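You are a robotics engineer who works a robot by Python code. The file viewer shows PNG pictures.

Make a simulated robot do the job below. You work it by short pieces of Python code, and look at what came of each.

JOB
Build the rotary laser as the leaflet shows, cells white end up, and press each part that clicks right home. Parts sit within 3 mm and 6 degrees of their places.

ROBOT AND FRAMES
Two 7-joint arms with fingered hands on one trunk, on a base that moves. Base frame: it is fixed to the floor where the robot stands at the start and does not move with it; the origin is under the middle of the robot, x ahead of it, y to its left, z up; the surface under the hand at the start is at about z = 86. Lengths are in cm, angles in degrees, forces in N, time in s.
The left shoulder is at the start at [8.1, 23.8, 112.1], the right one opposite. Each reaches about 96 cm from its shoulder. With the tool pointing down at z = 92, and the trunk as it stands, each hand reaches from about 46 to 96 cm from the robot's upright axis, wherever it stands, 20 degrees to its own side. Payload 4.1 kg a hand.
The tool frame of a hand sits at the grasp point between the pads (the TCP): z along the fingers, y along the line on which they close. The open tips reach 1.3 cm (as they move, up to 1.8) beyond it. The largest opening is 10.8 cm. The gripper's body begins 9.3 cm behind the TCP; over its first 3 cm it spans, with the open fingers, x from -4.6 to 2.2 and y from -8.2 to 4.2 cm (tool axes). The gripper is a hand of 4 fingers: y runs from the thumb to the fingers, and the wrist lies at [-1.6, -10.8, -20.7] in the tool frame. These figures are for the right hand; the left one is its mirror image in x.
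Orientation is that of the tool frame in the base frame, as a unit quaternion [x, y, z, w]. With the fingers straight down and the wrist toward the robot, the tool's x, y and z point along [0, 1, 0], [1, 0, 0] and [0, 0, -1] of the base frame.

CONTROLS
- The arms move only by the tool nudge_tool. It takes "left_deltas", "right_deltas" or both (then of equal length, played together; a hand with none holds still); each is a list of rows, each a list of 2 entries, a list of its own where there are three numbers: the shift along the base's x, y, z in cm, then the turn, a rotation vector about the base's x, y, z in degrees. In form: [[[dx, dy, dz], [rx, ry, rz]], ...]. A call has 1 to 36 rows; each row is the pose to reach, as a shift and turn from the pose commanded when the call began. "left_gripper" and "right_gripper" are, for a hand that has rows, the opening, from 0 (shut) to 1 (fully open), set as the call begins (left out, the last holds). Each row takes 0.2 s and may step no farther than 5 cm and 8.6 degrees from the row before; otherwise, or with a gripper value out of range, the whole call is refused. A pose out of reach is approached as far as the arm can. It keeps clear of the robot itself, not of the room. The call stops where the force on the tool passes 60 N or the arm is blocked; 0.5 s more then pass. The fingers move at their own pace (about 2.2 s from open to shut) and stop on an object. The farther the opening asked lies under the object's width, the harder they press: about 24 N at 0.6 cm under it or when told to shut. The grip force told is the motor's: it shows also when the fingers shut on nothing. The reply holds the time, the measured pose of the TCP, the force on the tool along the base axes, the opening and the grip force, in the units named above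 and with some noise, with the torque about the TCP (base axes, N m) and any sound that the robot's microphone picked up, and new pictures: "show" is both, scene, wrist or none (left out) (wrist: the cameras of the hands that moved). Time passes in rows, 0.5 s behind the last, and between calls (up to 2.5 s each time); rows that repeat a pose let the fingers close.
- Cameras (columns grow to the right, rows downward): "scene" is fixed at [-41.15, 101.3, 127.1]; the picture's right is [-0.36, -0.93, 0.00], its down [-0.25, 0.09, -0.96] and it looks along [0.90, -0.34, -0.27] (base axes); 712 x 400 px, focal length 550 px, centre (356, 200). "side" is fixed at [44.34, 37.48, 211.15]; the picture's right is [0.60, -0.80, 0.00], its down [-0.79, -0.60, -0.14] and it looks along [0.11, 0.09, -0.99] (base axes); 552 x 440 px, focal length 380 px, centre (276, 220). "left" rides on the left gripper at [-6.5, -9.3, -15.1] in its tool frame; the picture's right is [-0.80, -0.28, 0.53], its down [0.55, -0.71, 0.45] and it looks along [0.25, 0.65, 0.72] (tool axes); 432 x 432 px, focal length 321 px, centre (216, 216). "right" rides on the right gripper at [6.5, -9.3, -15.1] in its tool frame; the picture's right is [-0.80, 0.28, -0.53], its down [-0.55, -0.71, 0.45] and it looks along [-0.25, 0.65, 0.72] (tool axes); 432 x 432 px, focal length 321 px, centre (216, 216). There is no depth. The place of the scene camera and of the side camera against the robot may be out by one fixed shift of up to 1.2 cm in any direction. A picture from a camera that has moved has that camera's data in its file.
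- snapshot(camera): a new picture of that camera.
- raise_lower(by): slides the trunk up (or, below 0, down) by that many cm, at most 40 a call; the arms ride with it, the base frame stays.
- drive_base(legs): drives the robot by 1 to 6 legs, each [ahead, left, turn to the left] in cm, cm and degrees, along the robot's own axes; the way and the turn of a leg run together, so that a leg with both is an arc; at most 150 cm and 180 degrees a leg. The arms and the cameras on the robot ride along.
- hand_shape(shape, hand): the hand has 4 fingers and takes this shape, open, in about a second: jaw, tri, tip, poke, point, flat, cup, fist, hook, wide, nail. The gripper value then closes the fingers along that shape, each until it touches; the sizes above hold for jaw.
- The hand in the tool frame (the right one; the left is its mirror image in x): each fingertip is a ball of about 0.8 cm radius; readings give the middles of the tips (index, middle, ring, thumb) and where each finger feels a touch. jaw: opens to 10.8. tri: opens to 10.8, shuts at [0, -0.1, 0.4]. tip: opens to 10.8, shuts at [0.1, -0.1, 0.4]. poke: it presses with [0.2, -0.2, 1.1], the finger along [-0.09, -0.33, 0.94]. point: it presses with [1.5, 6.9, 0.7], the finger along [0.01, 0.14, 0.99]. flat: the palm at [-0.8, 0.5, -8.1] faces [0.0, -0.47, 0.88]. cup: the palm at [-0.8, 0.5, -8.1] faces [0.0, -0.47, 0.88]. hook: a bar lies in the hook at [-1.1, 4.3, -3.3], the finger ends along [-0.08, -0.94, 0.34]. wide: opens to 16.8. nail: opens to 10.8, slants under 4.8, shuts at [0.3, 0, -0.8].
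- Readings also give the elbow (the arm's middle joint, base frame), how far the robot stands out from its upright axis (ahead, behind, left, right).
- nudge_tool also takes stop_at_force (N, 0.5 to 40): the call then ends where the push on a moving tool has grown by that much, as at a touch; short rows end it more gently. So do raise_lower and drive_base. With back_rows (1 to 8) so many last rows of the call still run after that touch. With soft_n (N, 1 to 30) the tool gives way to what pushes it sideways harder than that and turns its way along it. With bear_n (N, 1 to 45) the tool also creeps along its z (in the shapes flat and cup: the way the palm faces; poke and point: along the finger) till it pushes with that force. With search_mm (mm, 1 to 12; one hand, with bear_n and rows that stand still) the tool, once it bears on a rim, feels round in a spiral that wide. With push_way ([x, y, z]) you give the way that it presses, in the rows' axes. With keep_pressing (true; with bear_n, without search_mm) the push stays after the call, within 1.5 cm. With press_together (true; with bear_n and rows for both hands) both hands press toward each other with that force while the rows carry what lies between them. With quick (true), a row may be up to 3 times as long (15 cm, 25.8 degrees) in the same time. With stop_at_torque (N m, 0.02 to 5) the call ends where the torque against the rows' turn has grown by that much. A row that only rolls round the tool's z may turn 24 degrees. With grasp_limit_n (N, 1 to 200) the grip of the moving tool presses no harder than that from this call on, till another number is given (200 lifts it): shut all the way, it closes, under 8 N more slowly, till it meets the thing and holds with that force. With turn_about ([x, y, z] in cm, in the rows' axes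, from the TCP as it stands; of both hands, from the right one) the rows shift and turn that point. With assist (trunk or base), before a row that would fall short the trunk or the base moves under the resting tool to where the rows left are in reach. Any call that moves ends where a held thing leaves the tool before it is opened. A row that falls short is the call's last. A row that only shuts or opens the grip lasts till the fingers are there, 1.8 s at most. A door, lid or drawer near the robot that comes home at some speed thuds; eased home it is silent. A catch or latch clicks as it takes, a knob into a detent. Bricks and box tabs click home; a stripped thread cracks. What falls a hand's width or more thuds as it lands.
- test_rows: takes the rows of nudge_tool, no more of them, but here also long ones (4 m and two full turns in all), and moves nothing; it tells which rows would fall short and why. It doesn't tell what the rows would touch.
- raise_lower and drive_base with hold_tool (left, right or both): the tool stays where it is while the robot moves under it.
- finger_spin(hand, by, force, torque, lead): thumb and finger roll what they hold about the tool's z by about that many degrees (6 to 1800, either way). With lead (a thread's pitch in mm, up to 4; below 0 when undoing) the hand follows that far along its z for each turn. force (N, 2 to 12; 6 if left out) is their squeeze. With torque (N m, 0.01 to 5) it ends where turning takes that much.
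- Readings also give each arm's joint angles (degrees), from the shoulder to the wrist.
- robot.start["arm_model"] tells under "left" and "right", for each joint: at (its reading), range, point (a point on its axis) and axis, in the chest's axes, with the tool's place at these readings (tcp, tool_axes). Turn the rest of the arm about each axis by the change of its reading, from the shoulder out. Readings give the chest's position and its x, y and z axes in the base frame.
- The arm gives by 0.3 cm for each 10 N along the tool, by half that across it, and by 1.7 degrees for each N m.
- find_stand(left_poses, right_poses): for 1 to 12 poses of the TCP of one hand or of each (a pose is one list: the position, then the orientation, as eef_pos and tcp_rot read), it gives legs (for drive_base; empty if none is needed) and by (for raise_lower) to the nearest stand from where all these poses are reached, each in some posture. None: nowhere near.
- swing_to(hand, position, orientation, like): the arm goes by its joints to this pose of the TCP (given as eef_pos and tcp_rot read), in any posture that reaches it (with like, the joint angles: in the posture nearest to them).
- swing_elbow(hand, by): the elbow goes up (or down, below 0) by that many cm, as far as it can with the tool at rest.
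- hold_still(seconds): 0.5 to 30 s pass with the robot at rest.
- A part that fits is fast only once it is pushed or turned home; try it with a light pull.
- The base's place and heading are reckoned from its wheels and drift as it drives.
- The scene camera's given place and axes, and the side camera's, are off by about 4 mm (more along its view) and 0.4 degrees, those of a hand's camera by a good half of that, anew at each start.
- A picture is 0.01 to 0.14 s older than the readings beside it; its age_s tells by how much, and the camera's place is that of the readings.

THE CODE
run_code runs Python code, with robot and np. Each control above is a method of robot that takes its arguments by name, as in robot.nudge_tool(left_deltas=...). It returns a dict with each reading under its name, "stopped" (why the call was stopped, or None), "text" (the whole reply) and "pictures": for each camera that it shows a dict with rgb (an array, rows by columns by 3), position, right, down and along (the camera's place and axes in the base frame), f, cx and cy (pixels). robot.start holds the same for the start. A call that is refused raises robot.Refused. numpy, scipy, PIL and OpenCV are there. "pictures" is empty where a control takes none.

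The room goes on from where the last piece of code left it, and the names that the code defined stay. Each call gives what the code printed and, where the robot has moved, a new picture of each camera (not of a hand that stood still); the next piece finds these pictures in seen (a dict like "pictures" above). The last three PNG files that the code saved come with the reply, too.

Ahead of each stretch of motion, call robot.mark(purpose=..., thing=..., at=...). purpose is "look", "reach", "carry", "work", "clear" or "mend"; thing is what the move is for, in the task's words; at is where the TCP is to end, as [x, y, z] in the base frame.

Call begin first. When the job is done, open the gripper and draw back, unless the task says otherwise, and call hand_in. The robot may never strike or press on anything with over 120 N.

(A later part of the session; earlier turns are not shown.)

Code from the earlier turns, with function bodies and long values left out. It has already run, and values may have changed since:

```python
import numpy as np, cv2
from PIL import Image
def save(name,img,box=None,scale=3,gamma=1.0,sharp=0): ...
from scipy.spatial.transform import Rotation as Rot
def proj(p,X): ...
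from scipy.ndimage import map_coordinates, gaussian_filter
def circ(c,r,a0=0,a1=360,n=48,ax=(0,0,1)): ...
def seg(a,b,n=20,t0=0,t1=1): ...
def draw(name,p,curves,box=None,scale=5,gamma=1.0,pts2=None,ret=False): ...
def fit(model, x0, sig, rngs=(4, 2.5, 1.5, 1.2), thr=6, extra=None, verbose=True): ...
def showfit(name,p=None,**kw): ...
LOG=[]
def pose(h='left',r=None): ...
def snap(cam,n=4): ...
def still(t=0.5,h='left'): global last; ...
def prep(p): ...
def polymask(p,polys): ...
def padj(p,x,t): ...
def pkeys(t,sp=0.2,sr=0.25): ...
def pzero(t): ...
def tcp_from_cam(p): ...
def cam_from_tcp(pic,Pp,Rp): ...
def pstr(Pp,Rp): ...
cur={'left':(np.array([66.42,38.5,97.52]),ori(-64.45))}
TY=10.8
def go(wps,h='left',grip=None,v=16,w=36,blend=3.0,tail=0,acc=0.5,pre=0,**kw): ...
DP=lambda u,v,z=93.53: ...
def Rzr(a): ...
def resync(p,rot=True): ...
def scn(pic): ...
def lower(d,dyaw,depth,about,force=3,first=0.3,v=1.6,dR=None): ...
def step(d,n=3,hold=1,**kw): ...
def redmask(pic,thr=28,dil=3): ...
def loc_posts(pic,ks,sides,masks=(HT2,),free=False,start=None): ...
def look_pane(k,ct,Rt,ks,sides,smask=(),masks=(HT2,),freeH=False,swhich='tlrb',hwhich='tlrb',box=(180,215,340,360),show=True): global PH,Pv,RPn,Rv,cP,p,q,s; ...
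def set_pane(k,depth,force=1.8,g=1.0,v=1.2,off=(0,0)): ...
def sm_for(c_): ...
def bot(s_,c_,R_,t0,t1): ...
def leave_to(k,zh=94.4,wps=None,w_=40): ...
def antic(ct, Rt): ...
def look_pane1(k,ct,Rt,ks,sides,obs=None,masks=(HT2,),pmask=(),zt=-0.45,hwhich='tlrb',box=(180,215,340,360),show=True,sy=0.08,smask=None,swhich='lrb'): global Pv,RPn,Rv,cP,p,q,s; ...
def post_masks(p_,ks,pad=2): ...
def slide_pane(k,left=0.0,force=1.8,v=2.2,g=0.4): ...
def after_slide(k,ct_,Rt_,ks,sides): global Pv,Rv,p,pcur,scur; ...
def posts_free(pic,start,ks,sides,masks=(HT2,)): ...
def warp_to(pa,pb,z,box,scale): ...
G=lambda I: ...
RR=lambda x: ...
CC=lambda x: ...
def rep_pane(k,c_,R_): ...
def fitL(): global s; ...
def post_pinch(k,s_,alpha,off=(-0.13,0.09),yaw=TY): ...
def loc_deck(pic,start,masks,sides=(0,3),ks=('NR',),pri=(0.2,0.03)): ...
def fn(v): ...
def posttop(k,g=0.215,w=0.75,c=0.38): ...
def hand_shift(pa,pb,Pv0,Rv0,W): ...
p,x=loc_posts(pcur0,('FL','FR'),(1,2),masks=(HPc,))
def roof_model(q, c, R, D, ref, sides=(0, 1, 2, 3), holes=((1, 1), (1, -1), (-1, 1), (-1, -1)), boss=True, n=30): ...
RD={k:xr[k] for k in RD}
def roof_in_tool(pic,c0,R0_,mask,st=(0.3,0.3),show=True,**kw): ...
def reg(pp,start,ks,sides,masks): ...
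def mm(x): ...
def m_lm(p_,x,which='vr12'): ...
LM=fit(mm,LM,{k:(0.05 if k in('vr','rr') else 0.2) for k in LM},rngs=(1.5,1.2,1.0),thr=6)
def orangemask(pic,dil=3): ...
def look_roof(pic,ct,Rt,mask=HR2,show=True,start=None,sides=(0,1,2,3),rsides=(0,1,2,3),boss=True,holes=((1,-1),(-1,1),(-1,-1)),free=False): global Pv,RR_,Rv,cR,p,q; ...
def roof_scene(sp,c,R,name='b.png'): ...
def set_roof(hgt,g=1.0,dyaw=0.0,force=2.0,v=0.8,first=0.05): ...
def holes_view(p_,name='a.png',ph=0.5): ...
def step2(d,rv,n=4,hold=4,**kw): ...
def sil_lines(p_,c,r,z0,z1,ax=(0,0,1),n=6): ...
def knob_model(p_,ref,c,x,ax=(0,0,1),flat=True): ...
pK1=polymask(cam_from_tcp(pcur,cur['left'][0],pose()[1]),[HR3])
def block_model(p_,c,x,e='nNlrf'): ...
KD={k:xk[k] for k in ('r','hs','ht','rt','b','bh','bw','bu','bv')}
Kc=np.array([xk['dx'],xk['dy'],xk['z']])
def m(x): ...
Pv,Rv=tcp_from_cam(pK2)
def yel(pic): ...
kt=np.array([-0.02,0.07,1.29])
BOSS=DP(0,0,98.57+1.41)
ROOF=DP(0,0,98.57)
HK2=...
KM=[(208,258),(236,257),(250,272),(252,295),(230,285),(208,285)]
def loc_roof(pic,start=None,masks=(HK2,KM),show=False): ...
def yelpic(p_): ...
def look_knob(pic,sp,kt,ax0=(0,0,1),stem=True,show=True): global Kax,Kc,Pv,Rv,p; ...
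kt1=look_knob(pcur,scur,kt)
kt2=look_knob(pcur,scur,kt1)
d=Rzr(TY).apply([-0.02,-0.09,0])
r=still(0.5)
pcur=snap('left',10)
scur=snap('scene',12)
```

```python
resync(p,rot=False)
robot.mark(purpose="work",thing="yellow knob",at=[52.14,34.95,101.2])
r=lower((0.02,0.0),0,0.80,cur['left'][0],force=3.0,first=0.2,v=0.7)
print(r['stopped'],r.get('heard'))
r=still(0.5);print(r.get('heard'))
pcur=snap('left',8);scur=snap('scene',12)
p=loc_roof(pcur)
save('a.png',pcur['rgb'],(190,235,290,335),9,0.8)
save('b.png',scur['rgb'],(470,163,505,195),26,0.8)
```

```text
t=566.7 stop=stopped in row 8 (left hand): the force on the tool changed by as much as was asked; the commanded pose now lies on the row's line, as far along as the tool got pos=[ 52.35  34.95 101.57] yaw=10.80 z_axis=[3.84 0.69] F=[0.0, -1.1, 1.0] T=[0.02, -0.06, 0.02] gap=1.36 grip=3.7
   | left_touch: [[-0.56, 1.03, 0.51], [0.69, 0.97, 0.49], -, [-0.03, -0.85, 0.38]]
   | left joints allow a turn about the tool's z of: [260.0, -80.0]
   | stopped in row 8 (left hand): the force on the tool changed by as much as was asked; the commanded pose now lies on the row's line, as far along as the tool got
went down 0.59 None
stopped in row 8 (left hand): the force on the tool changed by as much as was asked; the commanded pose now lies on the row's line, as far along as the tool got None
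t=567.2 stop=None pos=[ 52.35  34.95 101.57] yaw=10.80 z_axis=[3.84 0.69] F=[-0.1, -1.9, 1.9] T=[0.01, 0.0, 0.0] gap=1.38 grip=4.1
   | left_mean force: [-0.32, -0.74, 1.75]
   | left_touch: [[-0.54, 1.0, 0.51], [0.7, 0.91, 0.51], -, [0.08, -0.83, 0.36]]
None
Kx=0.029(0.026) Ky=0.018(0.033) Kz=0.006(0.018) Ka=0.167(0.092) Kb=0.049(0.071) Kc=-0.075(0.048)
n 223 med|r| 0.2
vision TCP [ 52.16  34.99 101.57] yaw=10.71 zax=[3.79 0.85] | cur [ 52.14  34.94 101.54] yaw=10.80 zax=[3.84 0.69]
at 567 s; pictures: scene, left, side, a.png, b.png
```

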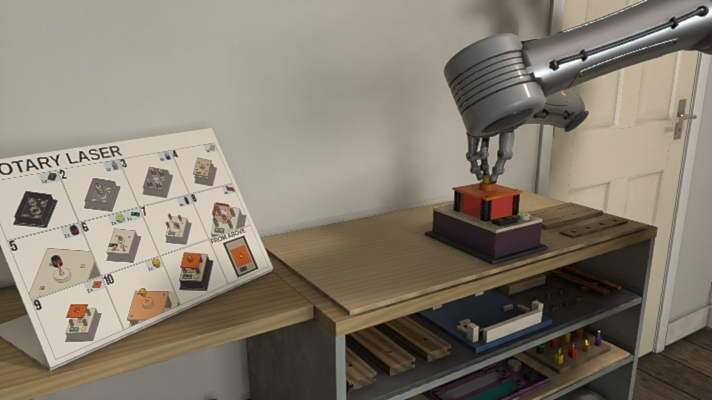

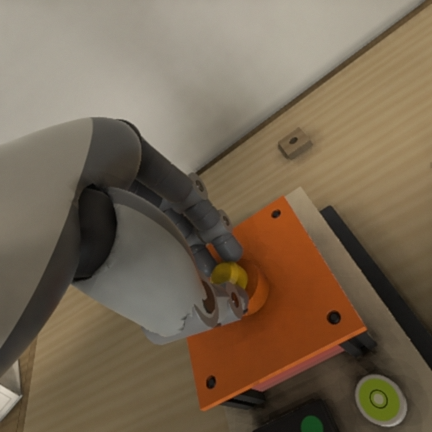

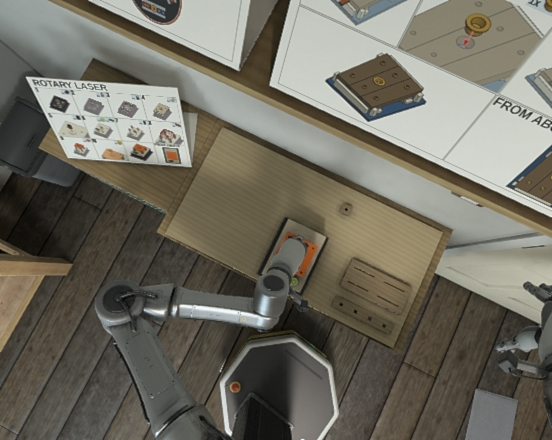

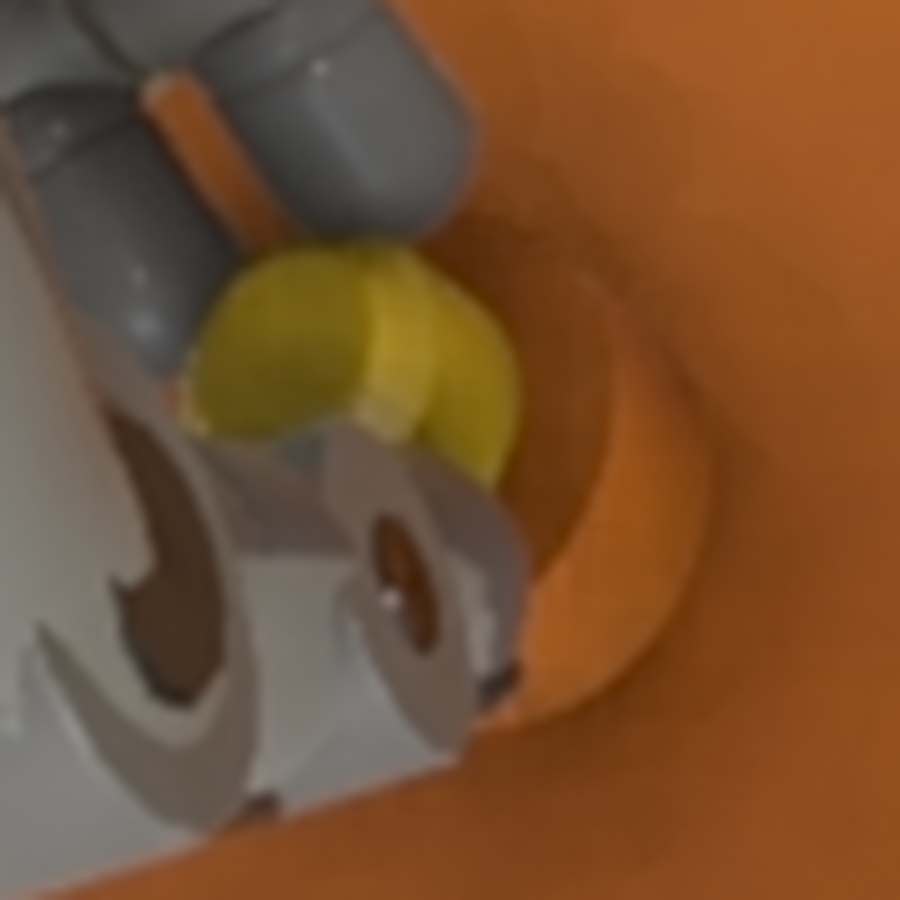

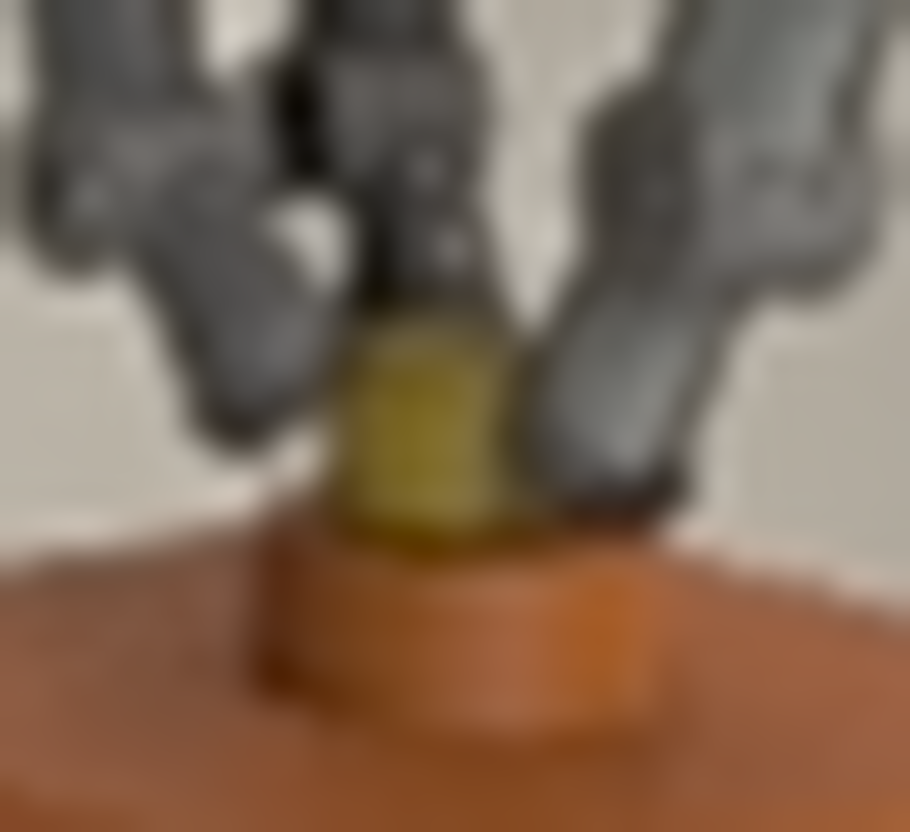

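```python
pKa=pcur
r=step([-0.015,-0.035,-0.18],n=4,hold=4)
pcur=snap('left',8);p=loc_roof(pcur)
save('a.png',np.hstack([pKa['rgb'][240:320,195:280],pcur['rgb'][240:320,195:280]]),None,7,0.8)
```

```text
t=569.3 stop=None pos=[ 52.33  34.86 101.49] yaw=10.80 z_axis=[3.99 0.86] F=[-0.9, 0.9, 4.3] T=[0.0, -0.04, -0.02] gap=1.36 grip=4.1
   | left_mean force: [0.2, 0.42, 4.1]
   | left_touch: [[-0.5, 0.94, 0.45], [0.58, 1.0, 0.44], -, [-0.05, -0.78, 0.47]]
   | left joints allow a turn about the tool's z of: [60.0, -80.0]
   heard None
Kx=0.052(0.026) Ky=0.008(0.033) Kz=0.132(0.018) Ka=0.045(0.091) Kb=0.084(0.072) Kc=-0.091(0.048)
n 219 med|r| 0.18
vision TCP [ 52.16  34.91 101.49] yaw=10.70 zax=[3.9 0.9] | cur [ 52.12  34.91 101.36] yaw=10.80 zax=[3.99 0.86]
at 569 s; pictures: scene, side, a.png
```

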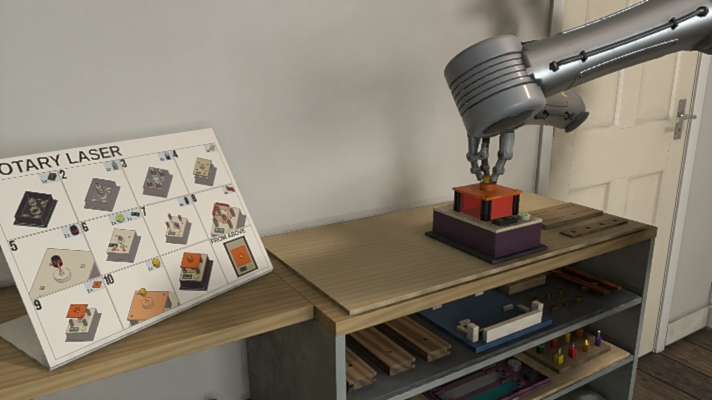

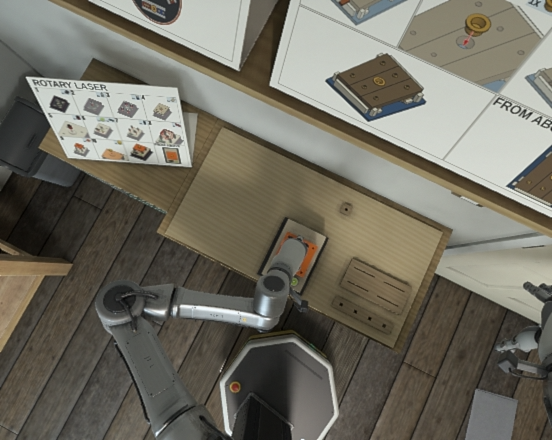

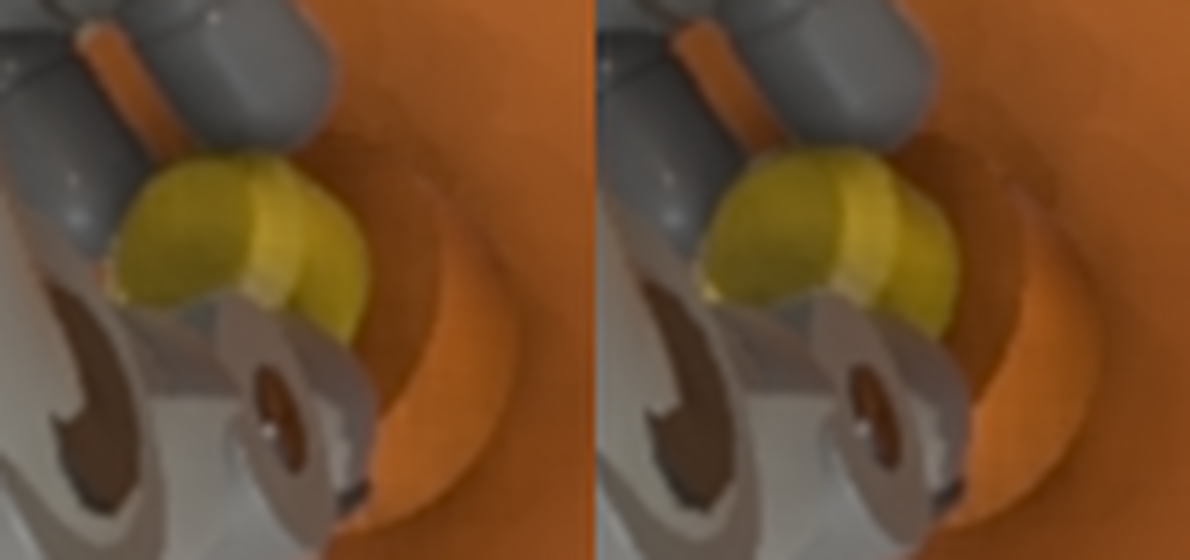

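```python
pKb=pcur
r=step([0.01,0.015,-0.15],n=3,hold=4)
pcur=snap('left',8);p=loc_roof(pcur)
save('a.png',np.hstack([pKb['rgb'][240:320,195:280],pcur['rgb'][240:320,195:280]]),None,7,0.8)
```

```text
t=571.2 stop=None pos=[ 52.34  34.99 101.38] yaw=10.80 z_axis=[3.91 0.78] F=[0.1, 0.7, 4.3] T=[0.02, 0.02, -0.01] gap=1.36 grip=3.7
   | left_mean force: [-0.88, -0.02, 4.7]
   | left_touch: [[-0.65, 0.89, 0.35], [0.61, 0.95, 0.37], -, [0.09, -0.73, 0.47]]
   | left joints allow a turn about the tool's z of: [60.0, -80.0]
   heard None
Kx=0.068(0.026) Ky=-0.020(0.033) Kz=0.148(0.018) Ka=0.124(0.091) Kb=0.038(0.073) Kc=-0.105(0.049)
n 219 med|r| 0.2
vision TCP [ 52.2   34.92 101.37] yaw=10.68 zax=[3.88 0.89] | cur [ 52.13  34.92 101.21] yaw=10.80 zax=[3.91 0.78]
at 571 s; pictures: scene, side, a.png
```

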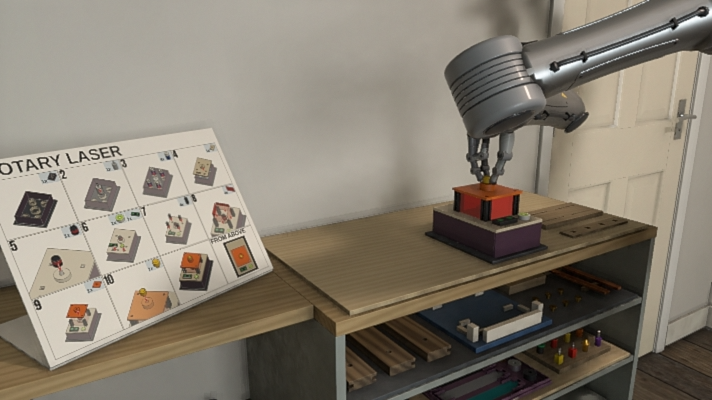

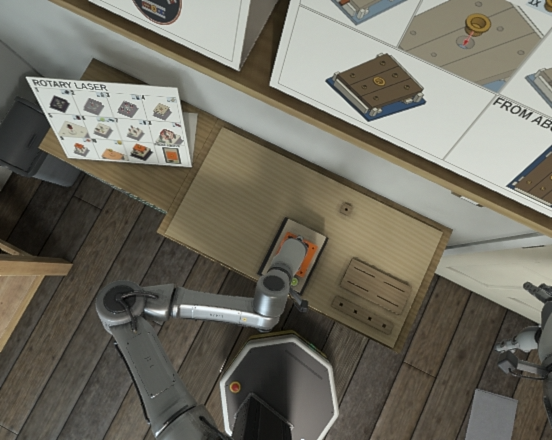

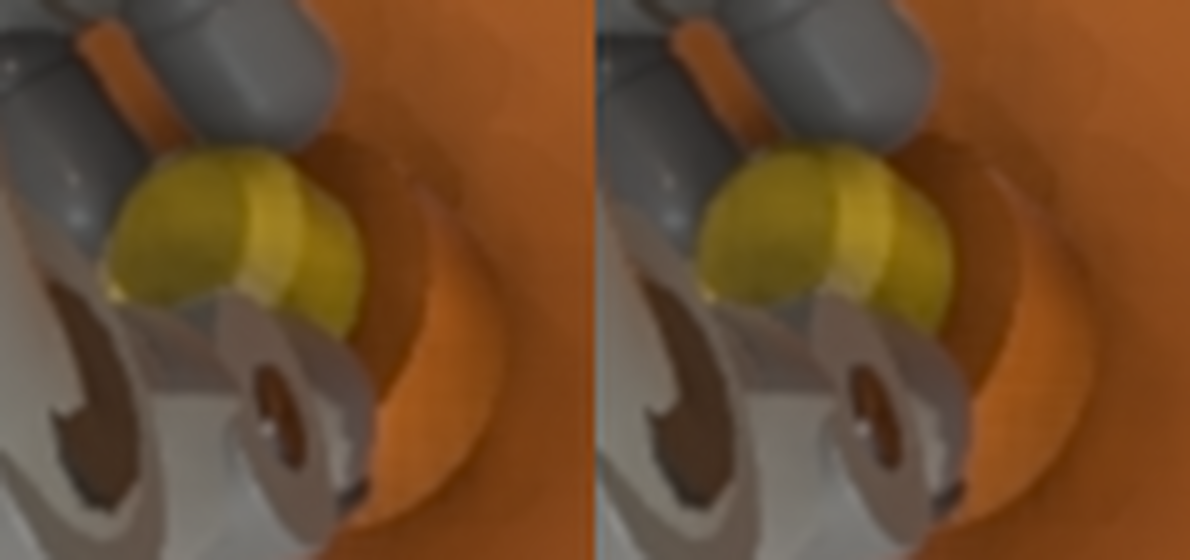

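```python
resync(p,rot=False);cur['left']=(cur['left'][0]-[0.05,0,0.16],cur['left'][1])
r=step([0,0,0.12],n=2,hold=2,grip=2.5);print(r.get('left_touch'),r['left_fingertips'])
pcur=snap('left',8);p=loc_roof(pcur);resync(p,rot=False)
pKproud=p;sKproud=snap('scene',16)
Pc,Rc=cur['left']
th=np.array(r['left_fingertips'][3])+[-0.3,-0.22,1.0]
KT=BOSS+[0,0,0.13+1.27]
Pp=KT-Rc.apply(th);print(th,Pp)
robot.mark(purpose="work",thing="yellow knob",at=[float(t) for t in Pp-[0,0,0.3]])
r=go([((Pc[0],Pc[1],Pp[2]+0.75),None),(Pp+[0,0,0.75],None),(Pp+[0,0,0.3],None)],v=3,blend=0.45,acc=0.4,tail=1);print(r.get('heard'),r.get('left_touch'))
pcur=snap('left',8);scur=snap('scene',12)
save('a.png',pcur['rgb'],(170,230,310,370),7,0.8)
save('b.png',scur['rgb'],(465,160,510,200),22,0.8)
```

```text
t=573.8 stop=None pos=[ 52.25  34.87 101.23] yaw=10.80 z_axis=[3.84 0.69] F=[0.0, -0.4, 0.4] T=[0.02, 0.01, -0.03] gap=2.57 grip=0.1
   | left_mean force: [-0.04, 0.67, 0.26]
   | left joints allow a turn about the tool's z of: [60.0, -80.0]
   | heard: snap
   heard snap
None [[-0.99, 1.93, 0.38], [0.89, 1.99, 0.36], [2.75, -0.81, -6.02], [0.16, -2.02, 0.29]]
Kx=0.038(0.025) Ky=-0.020(0.033) Kz=-0.072(0.018) Ka=0.159(0.092) Kb=0.069(0.070) Kc=-0.089(0.049)
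n 212 med|r| 0.18
vision TCP [ 52.19  34.92 101.27] yaw=10.70 zax=[3.77 0.84] | cur [ 52.15  34.92 101.33] yaw=10.80 zax=[3.84 0.69]
[-0.14 -2.24  1.29] [ 54.51  35.58 102.82]
t=576.3 stop=None pos=[ 54.8   35.49 103.11] yaw=10.80 z_axis=[3.84 0.69] F=[-0.5, 0.1, -0.9] T=[-0.01, 0.02, 0.0] gap=2.57 grip=0.0
   | left joints allow a turn about the tool's z of: [250.0, -90.0]
None None
at 576 s; pictures: scene, left, side, a.png, b.png
```

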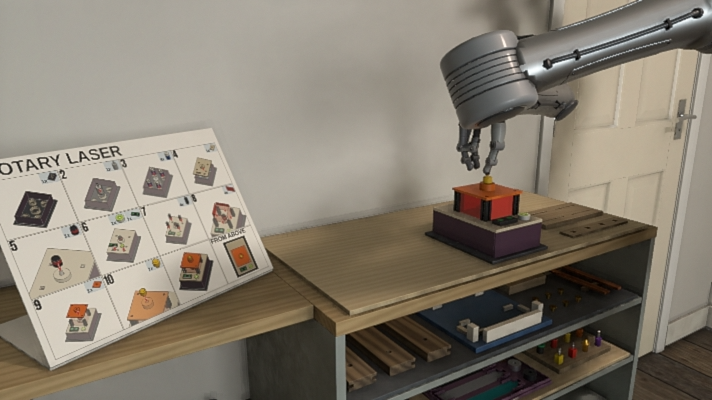

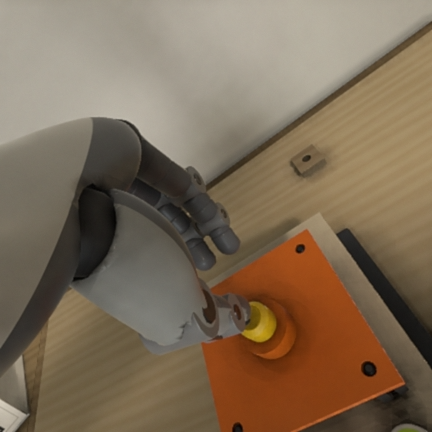

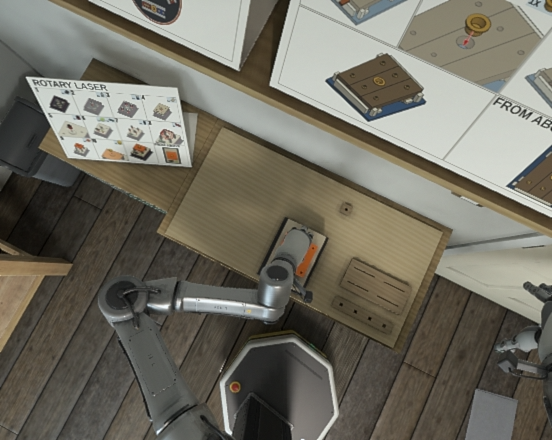

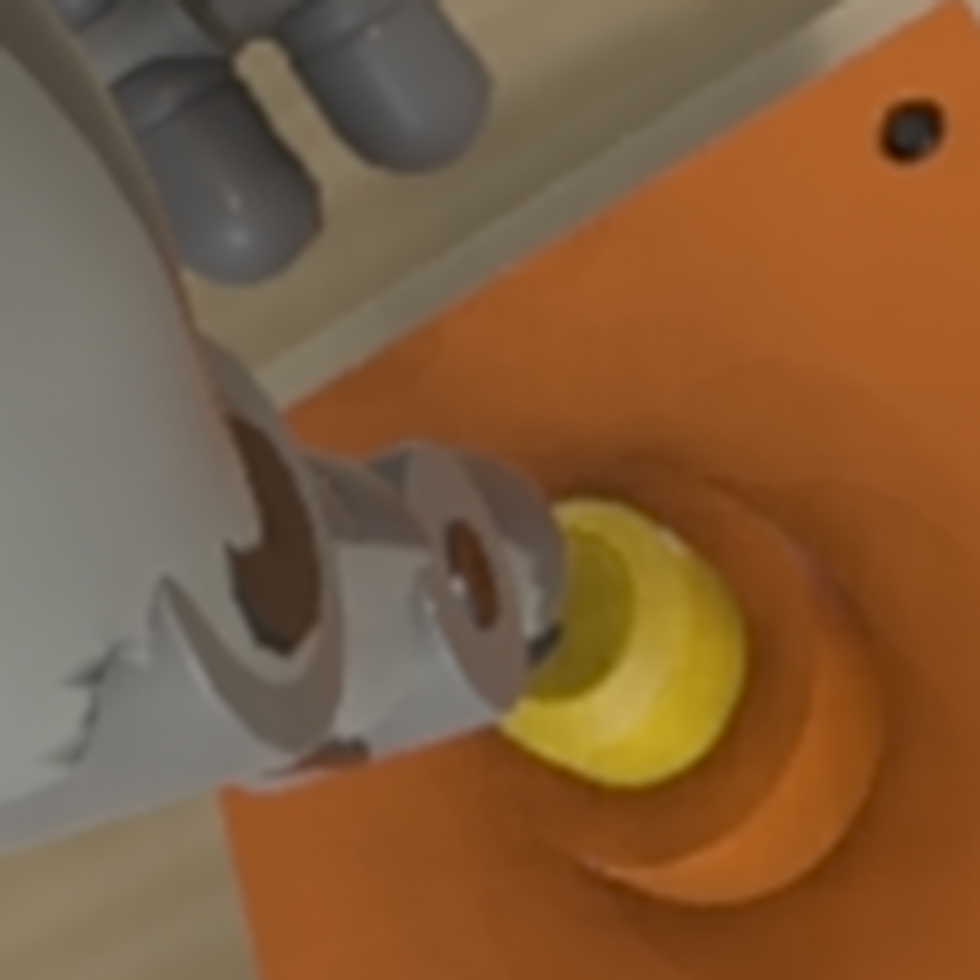

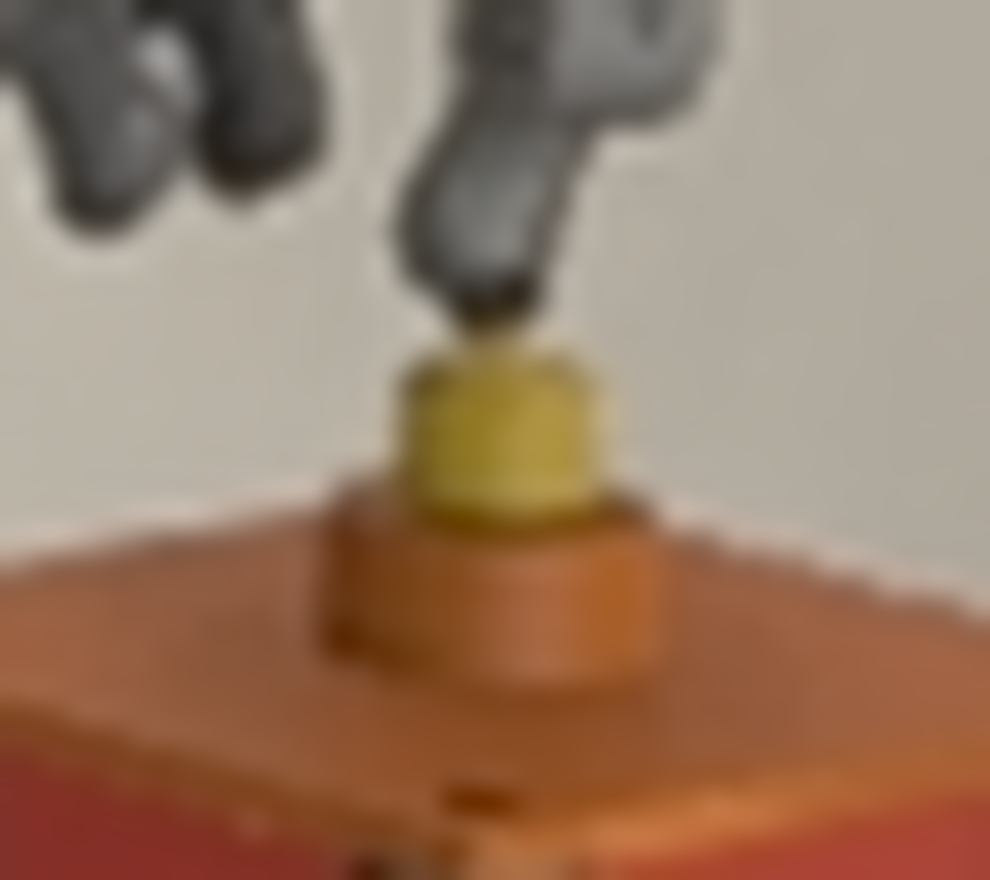

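```python
HK3=[(0,140),(95,115),(135,122),(150,140),(190,160),(205,180),(225,205),(243,240),(243,256),(230,258),(215,272),(205,275),(212,292),(240,292),(252,303),(250,325),(240,335),(200,346),(160,357),(135,340),(72,292),(0,375)]
def knob_seated(pic,mask=HK3,show=True):
    global p
    p0=cam_from_tcp(pic,cur['left'][0],pose()[1]);uv=proj(p0,np.vstack([circ(BOSS,1.15),circ(BOSS+[0,0,1.3],1.1)]))
    km=[tuple(t) for t in cv2.convexHull(np.float32(uv))[:,0]]
    p=loc_roof(pic,masks=(mask,km));q=polymask(dict(p),[mask])
    x=fit(lambda x:knob_model(q,q,BOSS+[x['x'],x['y'],x['z']],KD),dict(x=0,y=0,z=0),dict(x=.02,y=.02,z=.2),rngs=(2.5,1.5,1.2),thr=3)
    uv=proj(p,BOSS[None])[0].astype(int)
    if show: showfit('a.png',box=(uv[0]-45,uv[1]-40,uv[0]+40,uv[1]+40),scale=11,gamma=0.8)
    return x
x=knob_seated(pcur)
```

```text
Kx=-0.046(0.030) Ky=-0.142(0.037) Kz=-0.094(0.030) Ka=0.256(0.114) Kb=-0.161(0.093) Kc=0.044(0.050)
n 178 med|r| 0.16
vision TCP [ 54.5   35.51 103.09] yaw=10.83 zax=[4.   0.95] | cur [ 54.51  35.58 103.12] yaw=10.80 zax=[3.84 0.69]
x=0.027(0.013) y=-0.022(0.015) z=0.098(0.035)
n 58 med|r| 0.17
a.png box (np.int64(216), np.int64(285), np.int64(301), np.int64(365)) scale 11
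at 576 s; pictures: a.png
```

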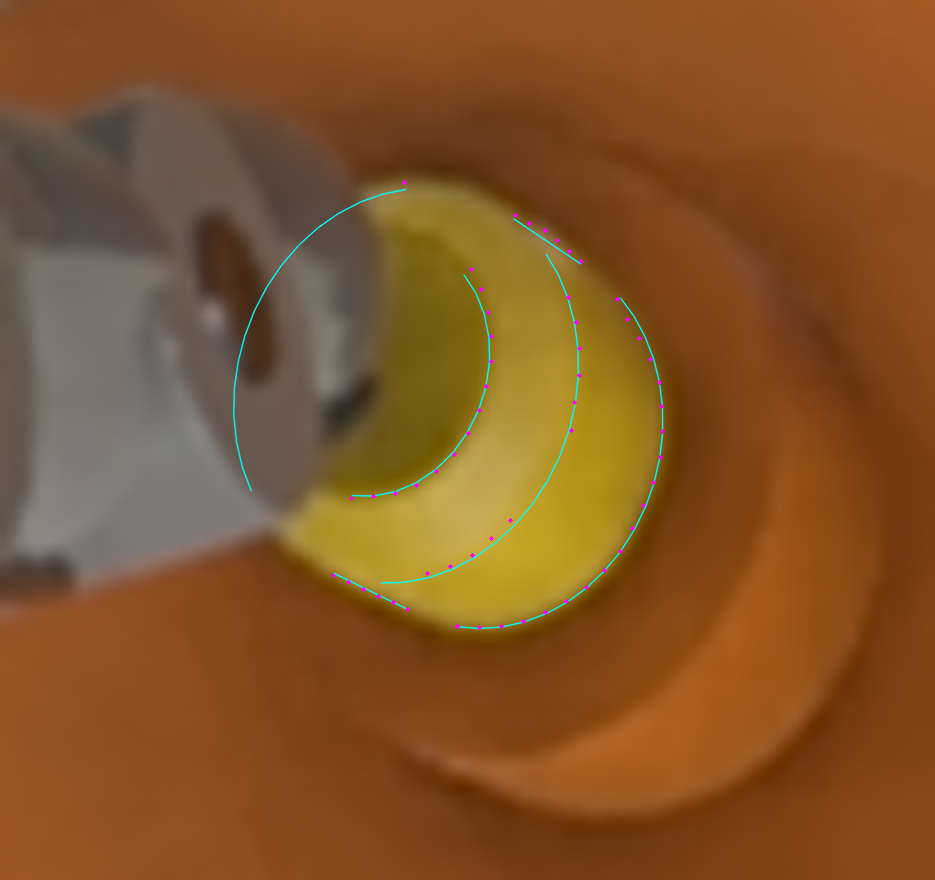

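```python
resync(p,rot=False);Pc,Rc=cur['left']
r=go([((Pc[0]+0.01,Pc[1]+0.03,Pp[2]-0.33),None)],v=0.5,acc=0.3,stop_at_force=6.0,tail=2);print(r.get('heard'),r.get('left_touch'),r['stopped'])
pcur=snap('left',8);x=knob_seated(pcur)
```

```text
t=578.5 stop=stopped in row 8 (left hand): the force on the tool changed by as much as was asked; the commanded pose now lies on the row's line, as far along as the tool got pos=[ 54.68  35.67 102.85] yaw=10.63 z_axis=[3.74 0.92] F=[1.6, 0.0, 1.0] T=[0.01, 0.02, 0.01] gap=2.62 grip=0.1
   | left_touch: [-, -, -, [-0.29, -2.43, 1.33]]
   | left joints allow a turn about the tool's z of: [250.0, -90.0]
   | stopped in row 8 (left hand): the force on the tool changed by as much as was asked; the commanded pose now lies on the row's line, as far along as the tool got
None [None, None, None, [-0.29, -2.43, 1.33]] stopped in row 8 (left hand): the force on the tool changed by as much as was asked; the commanded pose now lies on the row's line, as far along as the tool got
Kx=-0.221(0.031) Ky=-0.062(0.038) Kz=0.020(0.030) Ka=0.015(0.115) Kb=-0.213(0.094) Kc=0.155(0.049)
n 182 med|r| 0.18
vision TCP [ 54.49  35.64 102.91] yaw=10.79 zax=[3.95 0.94] | cur [ 54.68  35.67 102.85] yaw=10.63 zax=[3.74 0.92]
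x=0.028(0.013) y=-0.027(0.015) z=0.104(0.035)
n 62 med|r| 0.17
a.png box (np.int64(216), np.int64(283), np.int64(301), np.int64(363)) scale 11
at 578 s; pictures: scene, side, a.png
```

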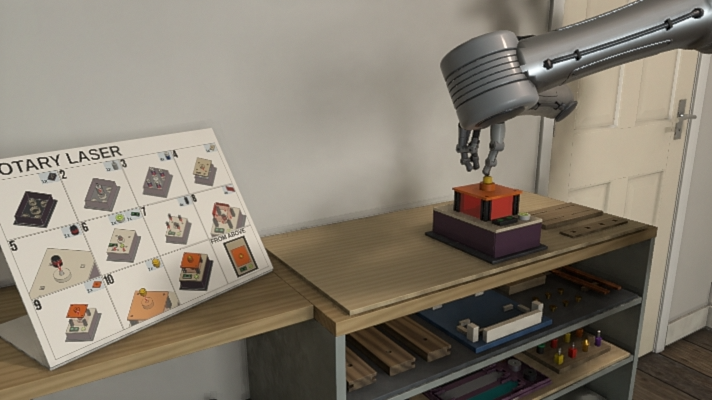

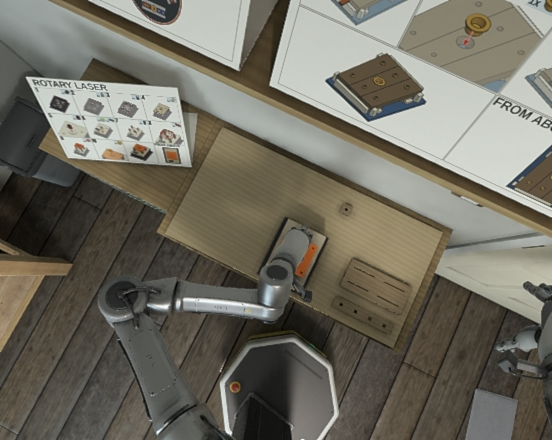

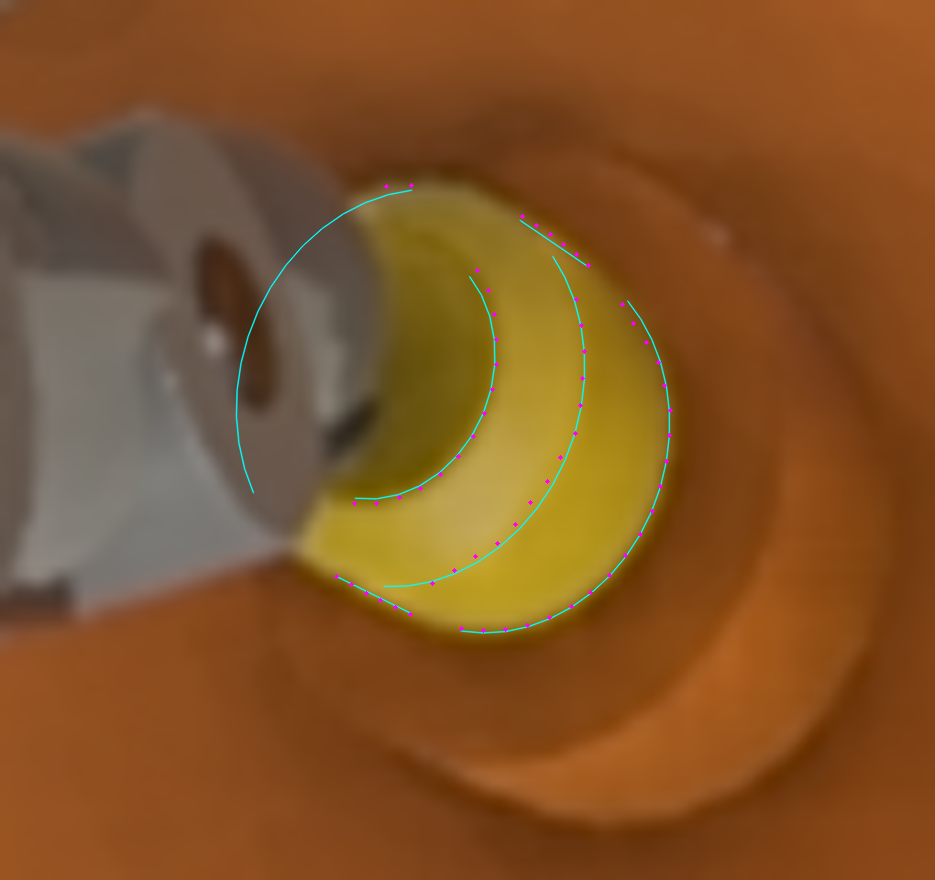

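```python
def kz(pp,P0,mask,tag):
    R0_=tcp_from_cam(pp)[1]
    p_=loc_roof(pp,start=(np.array(P0),R0_),masks=(mask,KM));q=polymask(dict(p_),[[(200,279),(224,281),(232,279),(247,290),(251,305),(244,320),(200,335)]] if mask is HK2 else [[(200,288),(236,290),(252,303),(250,325),(200,346)]])
    print(tag,end=' ');fit(lambda x:knob_model(q,q,BOSS+[0,0,x['z']],KD),dict(z=0.1),dict(z=.3),rngs=(2.5,1.5,1.2),thr=3)
    return showfit('',box=(195,240,275,320),scale=5,gamma=0.8,ret=True)
ims=[kz(pKa,(52.16,34.99,101.57),HK2,'1.8 N'),kz(pKb,(52.16,34.91,101.49),HK2,'4.1 N'),kz(pKproud,(52.19,34.92,101.27),HK3,'after snap')]
Image.fromarray(np.hstack(ims)).save('a.png')
# the same measure for the knob standing on its block
q=pK1
x=fit(lambda x:knob_model(q,q,np.array([x['x'],x['y'],88.234+x['z']]),KD)+block_model(q,np.array([x['x'],x['y'],88.234]),{**KD,'bu':0,'bv':0},'nrf'),dict(x=75.1,y=30.19,z=0),dict(x=.2,y=.2,z=.3),rngs=(2.5,1.5,1.2),thr=3)
```

```text
Kx=0.063(0.026) Ky=-0.043(0.033) Kz=0.011(0.018) Ka=0.105(0.092) Kb=0.186(0.072) Kc=0.111(0.048)
n 223 med|r| 0.2
vision TCP [ 52.16  34.99 101.57] yaw=10.70 zax=[3.82 0.85] | cur [ 52.16  34.99 101.57] yaw=10.60 zax=[4.01 0.74]
1.8 N z=0.214(0.012)
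n 38 med|r| 0.31
Kx=0.085(0.026) Ky=-0.021(0.033) Kz=0.039(0.018) Ka=0.005(0.092) Kb=0.252(0.072) Kc=0.146(0.049)
n 219 med|r| 0.18
vision TCP [ 52.16  34.91 101.49] yaw=10.68 zax=[3.94 0.89] | cur [ 52.16  34.91 101.49] yaw=10.54 zax=[4.19 0.88]
4.1 N z=0.105(0.010)
n 42 med|r| 0.3
Kx=-0.004(0.025) Ky=-0.005(0.033) Kz=-0.003(0.018) Ka=0.025(0.092) Kb=-0.007(0.071) Kc=0.003(0.049)
n 216 med|r| 0.18
vision TCP [ 52.19  34.92 101.27] yaw=10.70 zax=[3.78 0.87] | cur [ 52.19  34.92 101.27] yaw=10.70 zax=[3.77 0.84]
after snap z=0.141(0.009)
n 54 med|r| 0.36
x=75.082(0.007) y=30.162(0.008) z=0.094(0.017)
n 100 med|r| 0.16
at 578 s; pictures: a.png
```

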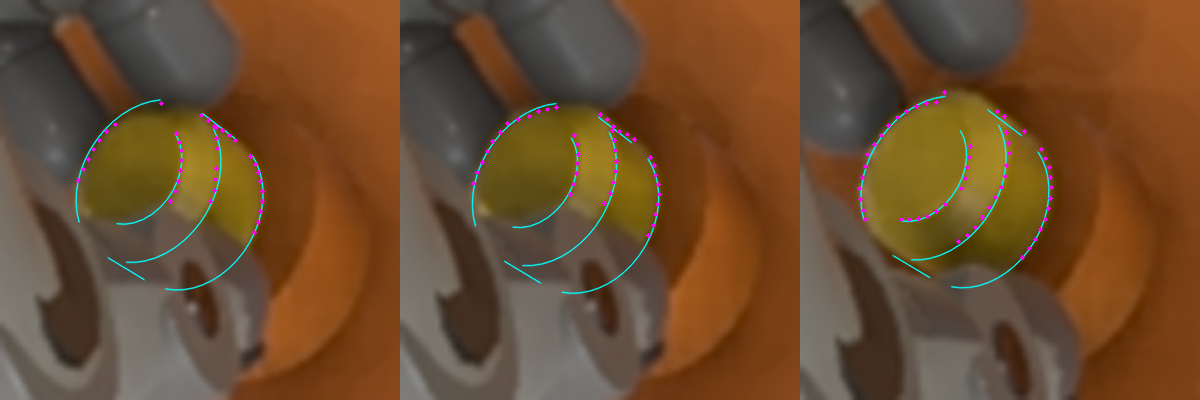

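```python
s_=robot.snapshot(camera='scene');print(list(s_.keys()));print(s_['text'][:600])
for r_ in LOG:
    if r_.get('heard'): print(r_['t'],r_['heard'],np.round(r_['left_eef_pos'],1))
```

```text
['stopped', 'text', 'taken', 'pictures']
taken
119.6 snap [52.5 34.9 94.7]
142.4 snap [52.5 35.  96.2]
191.0 snap, pop [45.2 35.5 95.4]
195.2 snap [46.6 30.3 95.5]
231.0 snap [52.6 34.8 94.7]
254.2 snap [55.8 39.5 97.3]
257.4 pop [ 55.8  39.5 100.8]
271.6 snap [49.3 30.6 97.4]
274.2 pop [49.5 30.6 97.4]
289.4 snap [47.7 29.8 99.8]
310.9 snap [55.7 40.  95.3]
329.1 snap [57.1 32.  96.2]
348.1 snap [47.8 38.4 96.2]
392.6 pop [53.3 30.7 99.9]
418.4 snap [57.  31.8 96.6]
463.3 pop [ 48.6  34.4 101.9]
483.9 pop [49.2 30.2 97.6]
487.3 snap [49.2 30.2 97.1]
506.1 snap [47.5 38.2 97.2]
538.8 snap [52.6 35.  99.9]
573.8 snap [ 52.2  34.9 101.2]
at 578 s; pictures: none, as the robot has not moved
```

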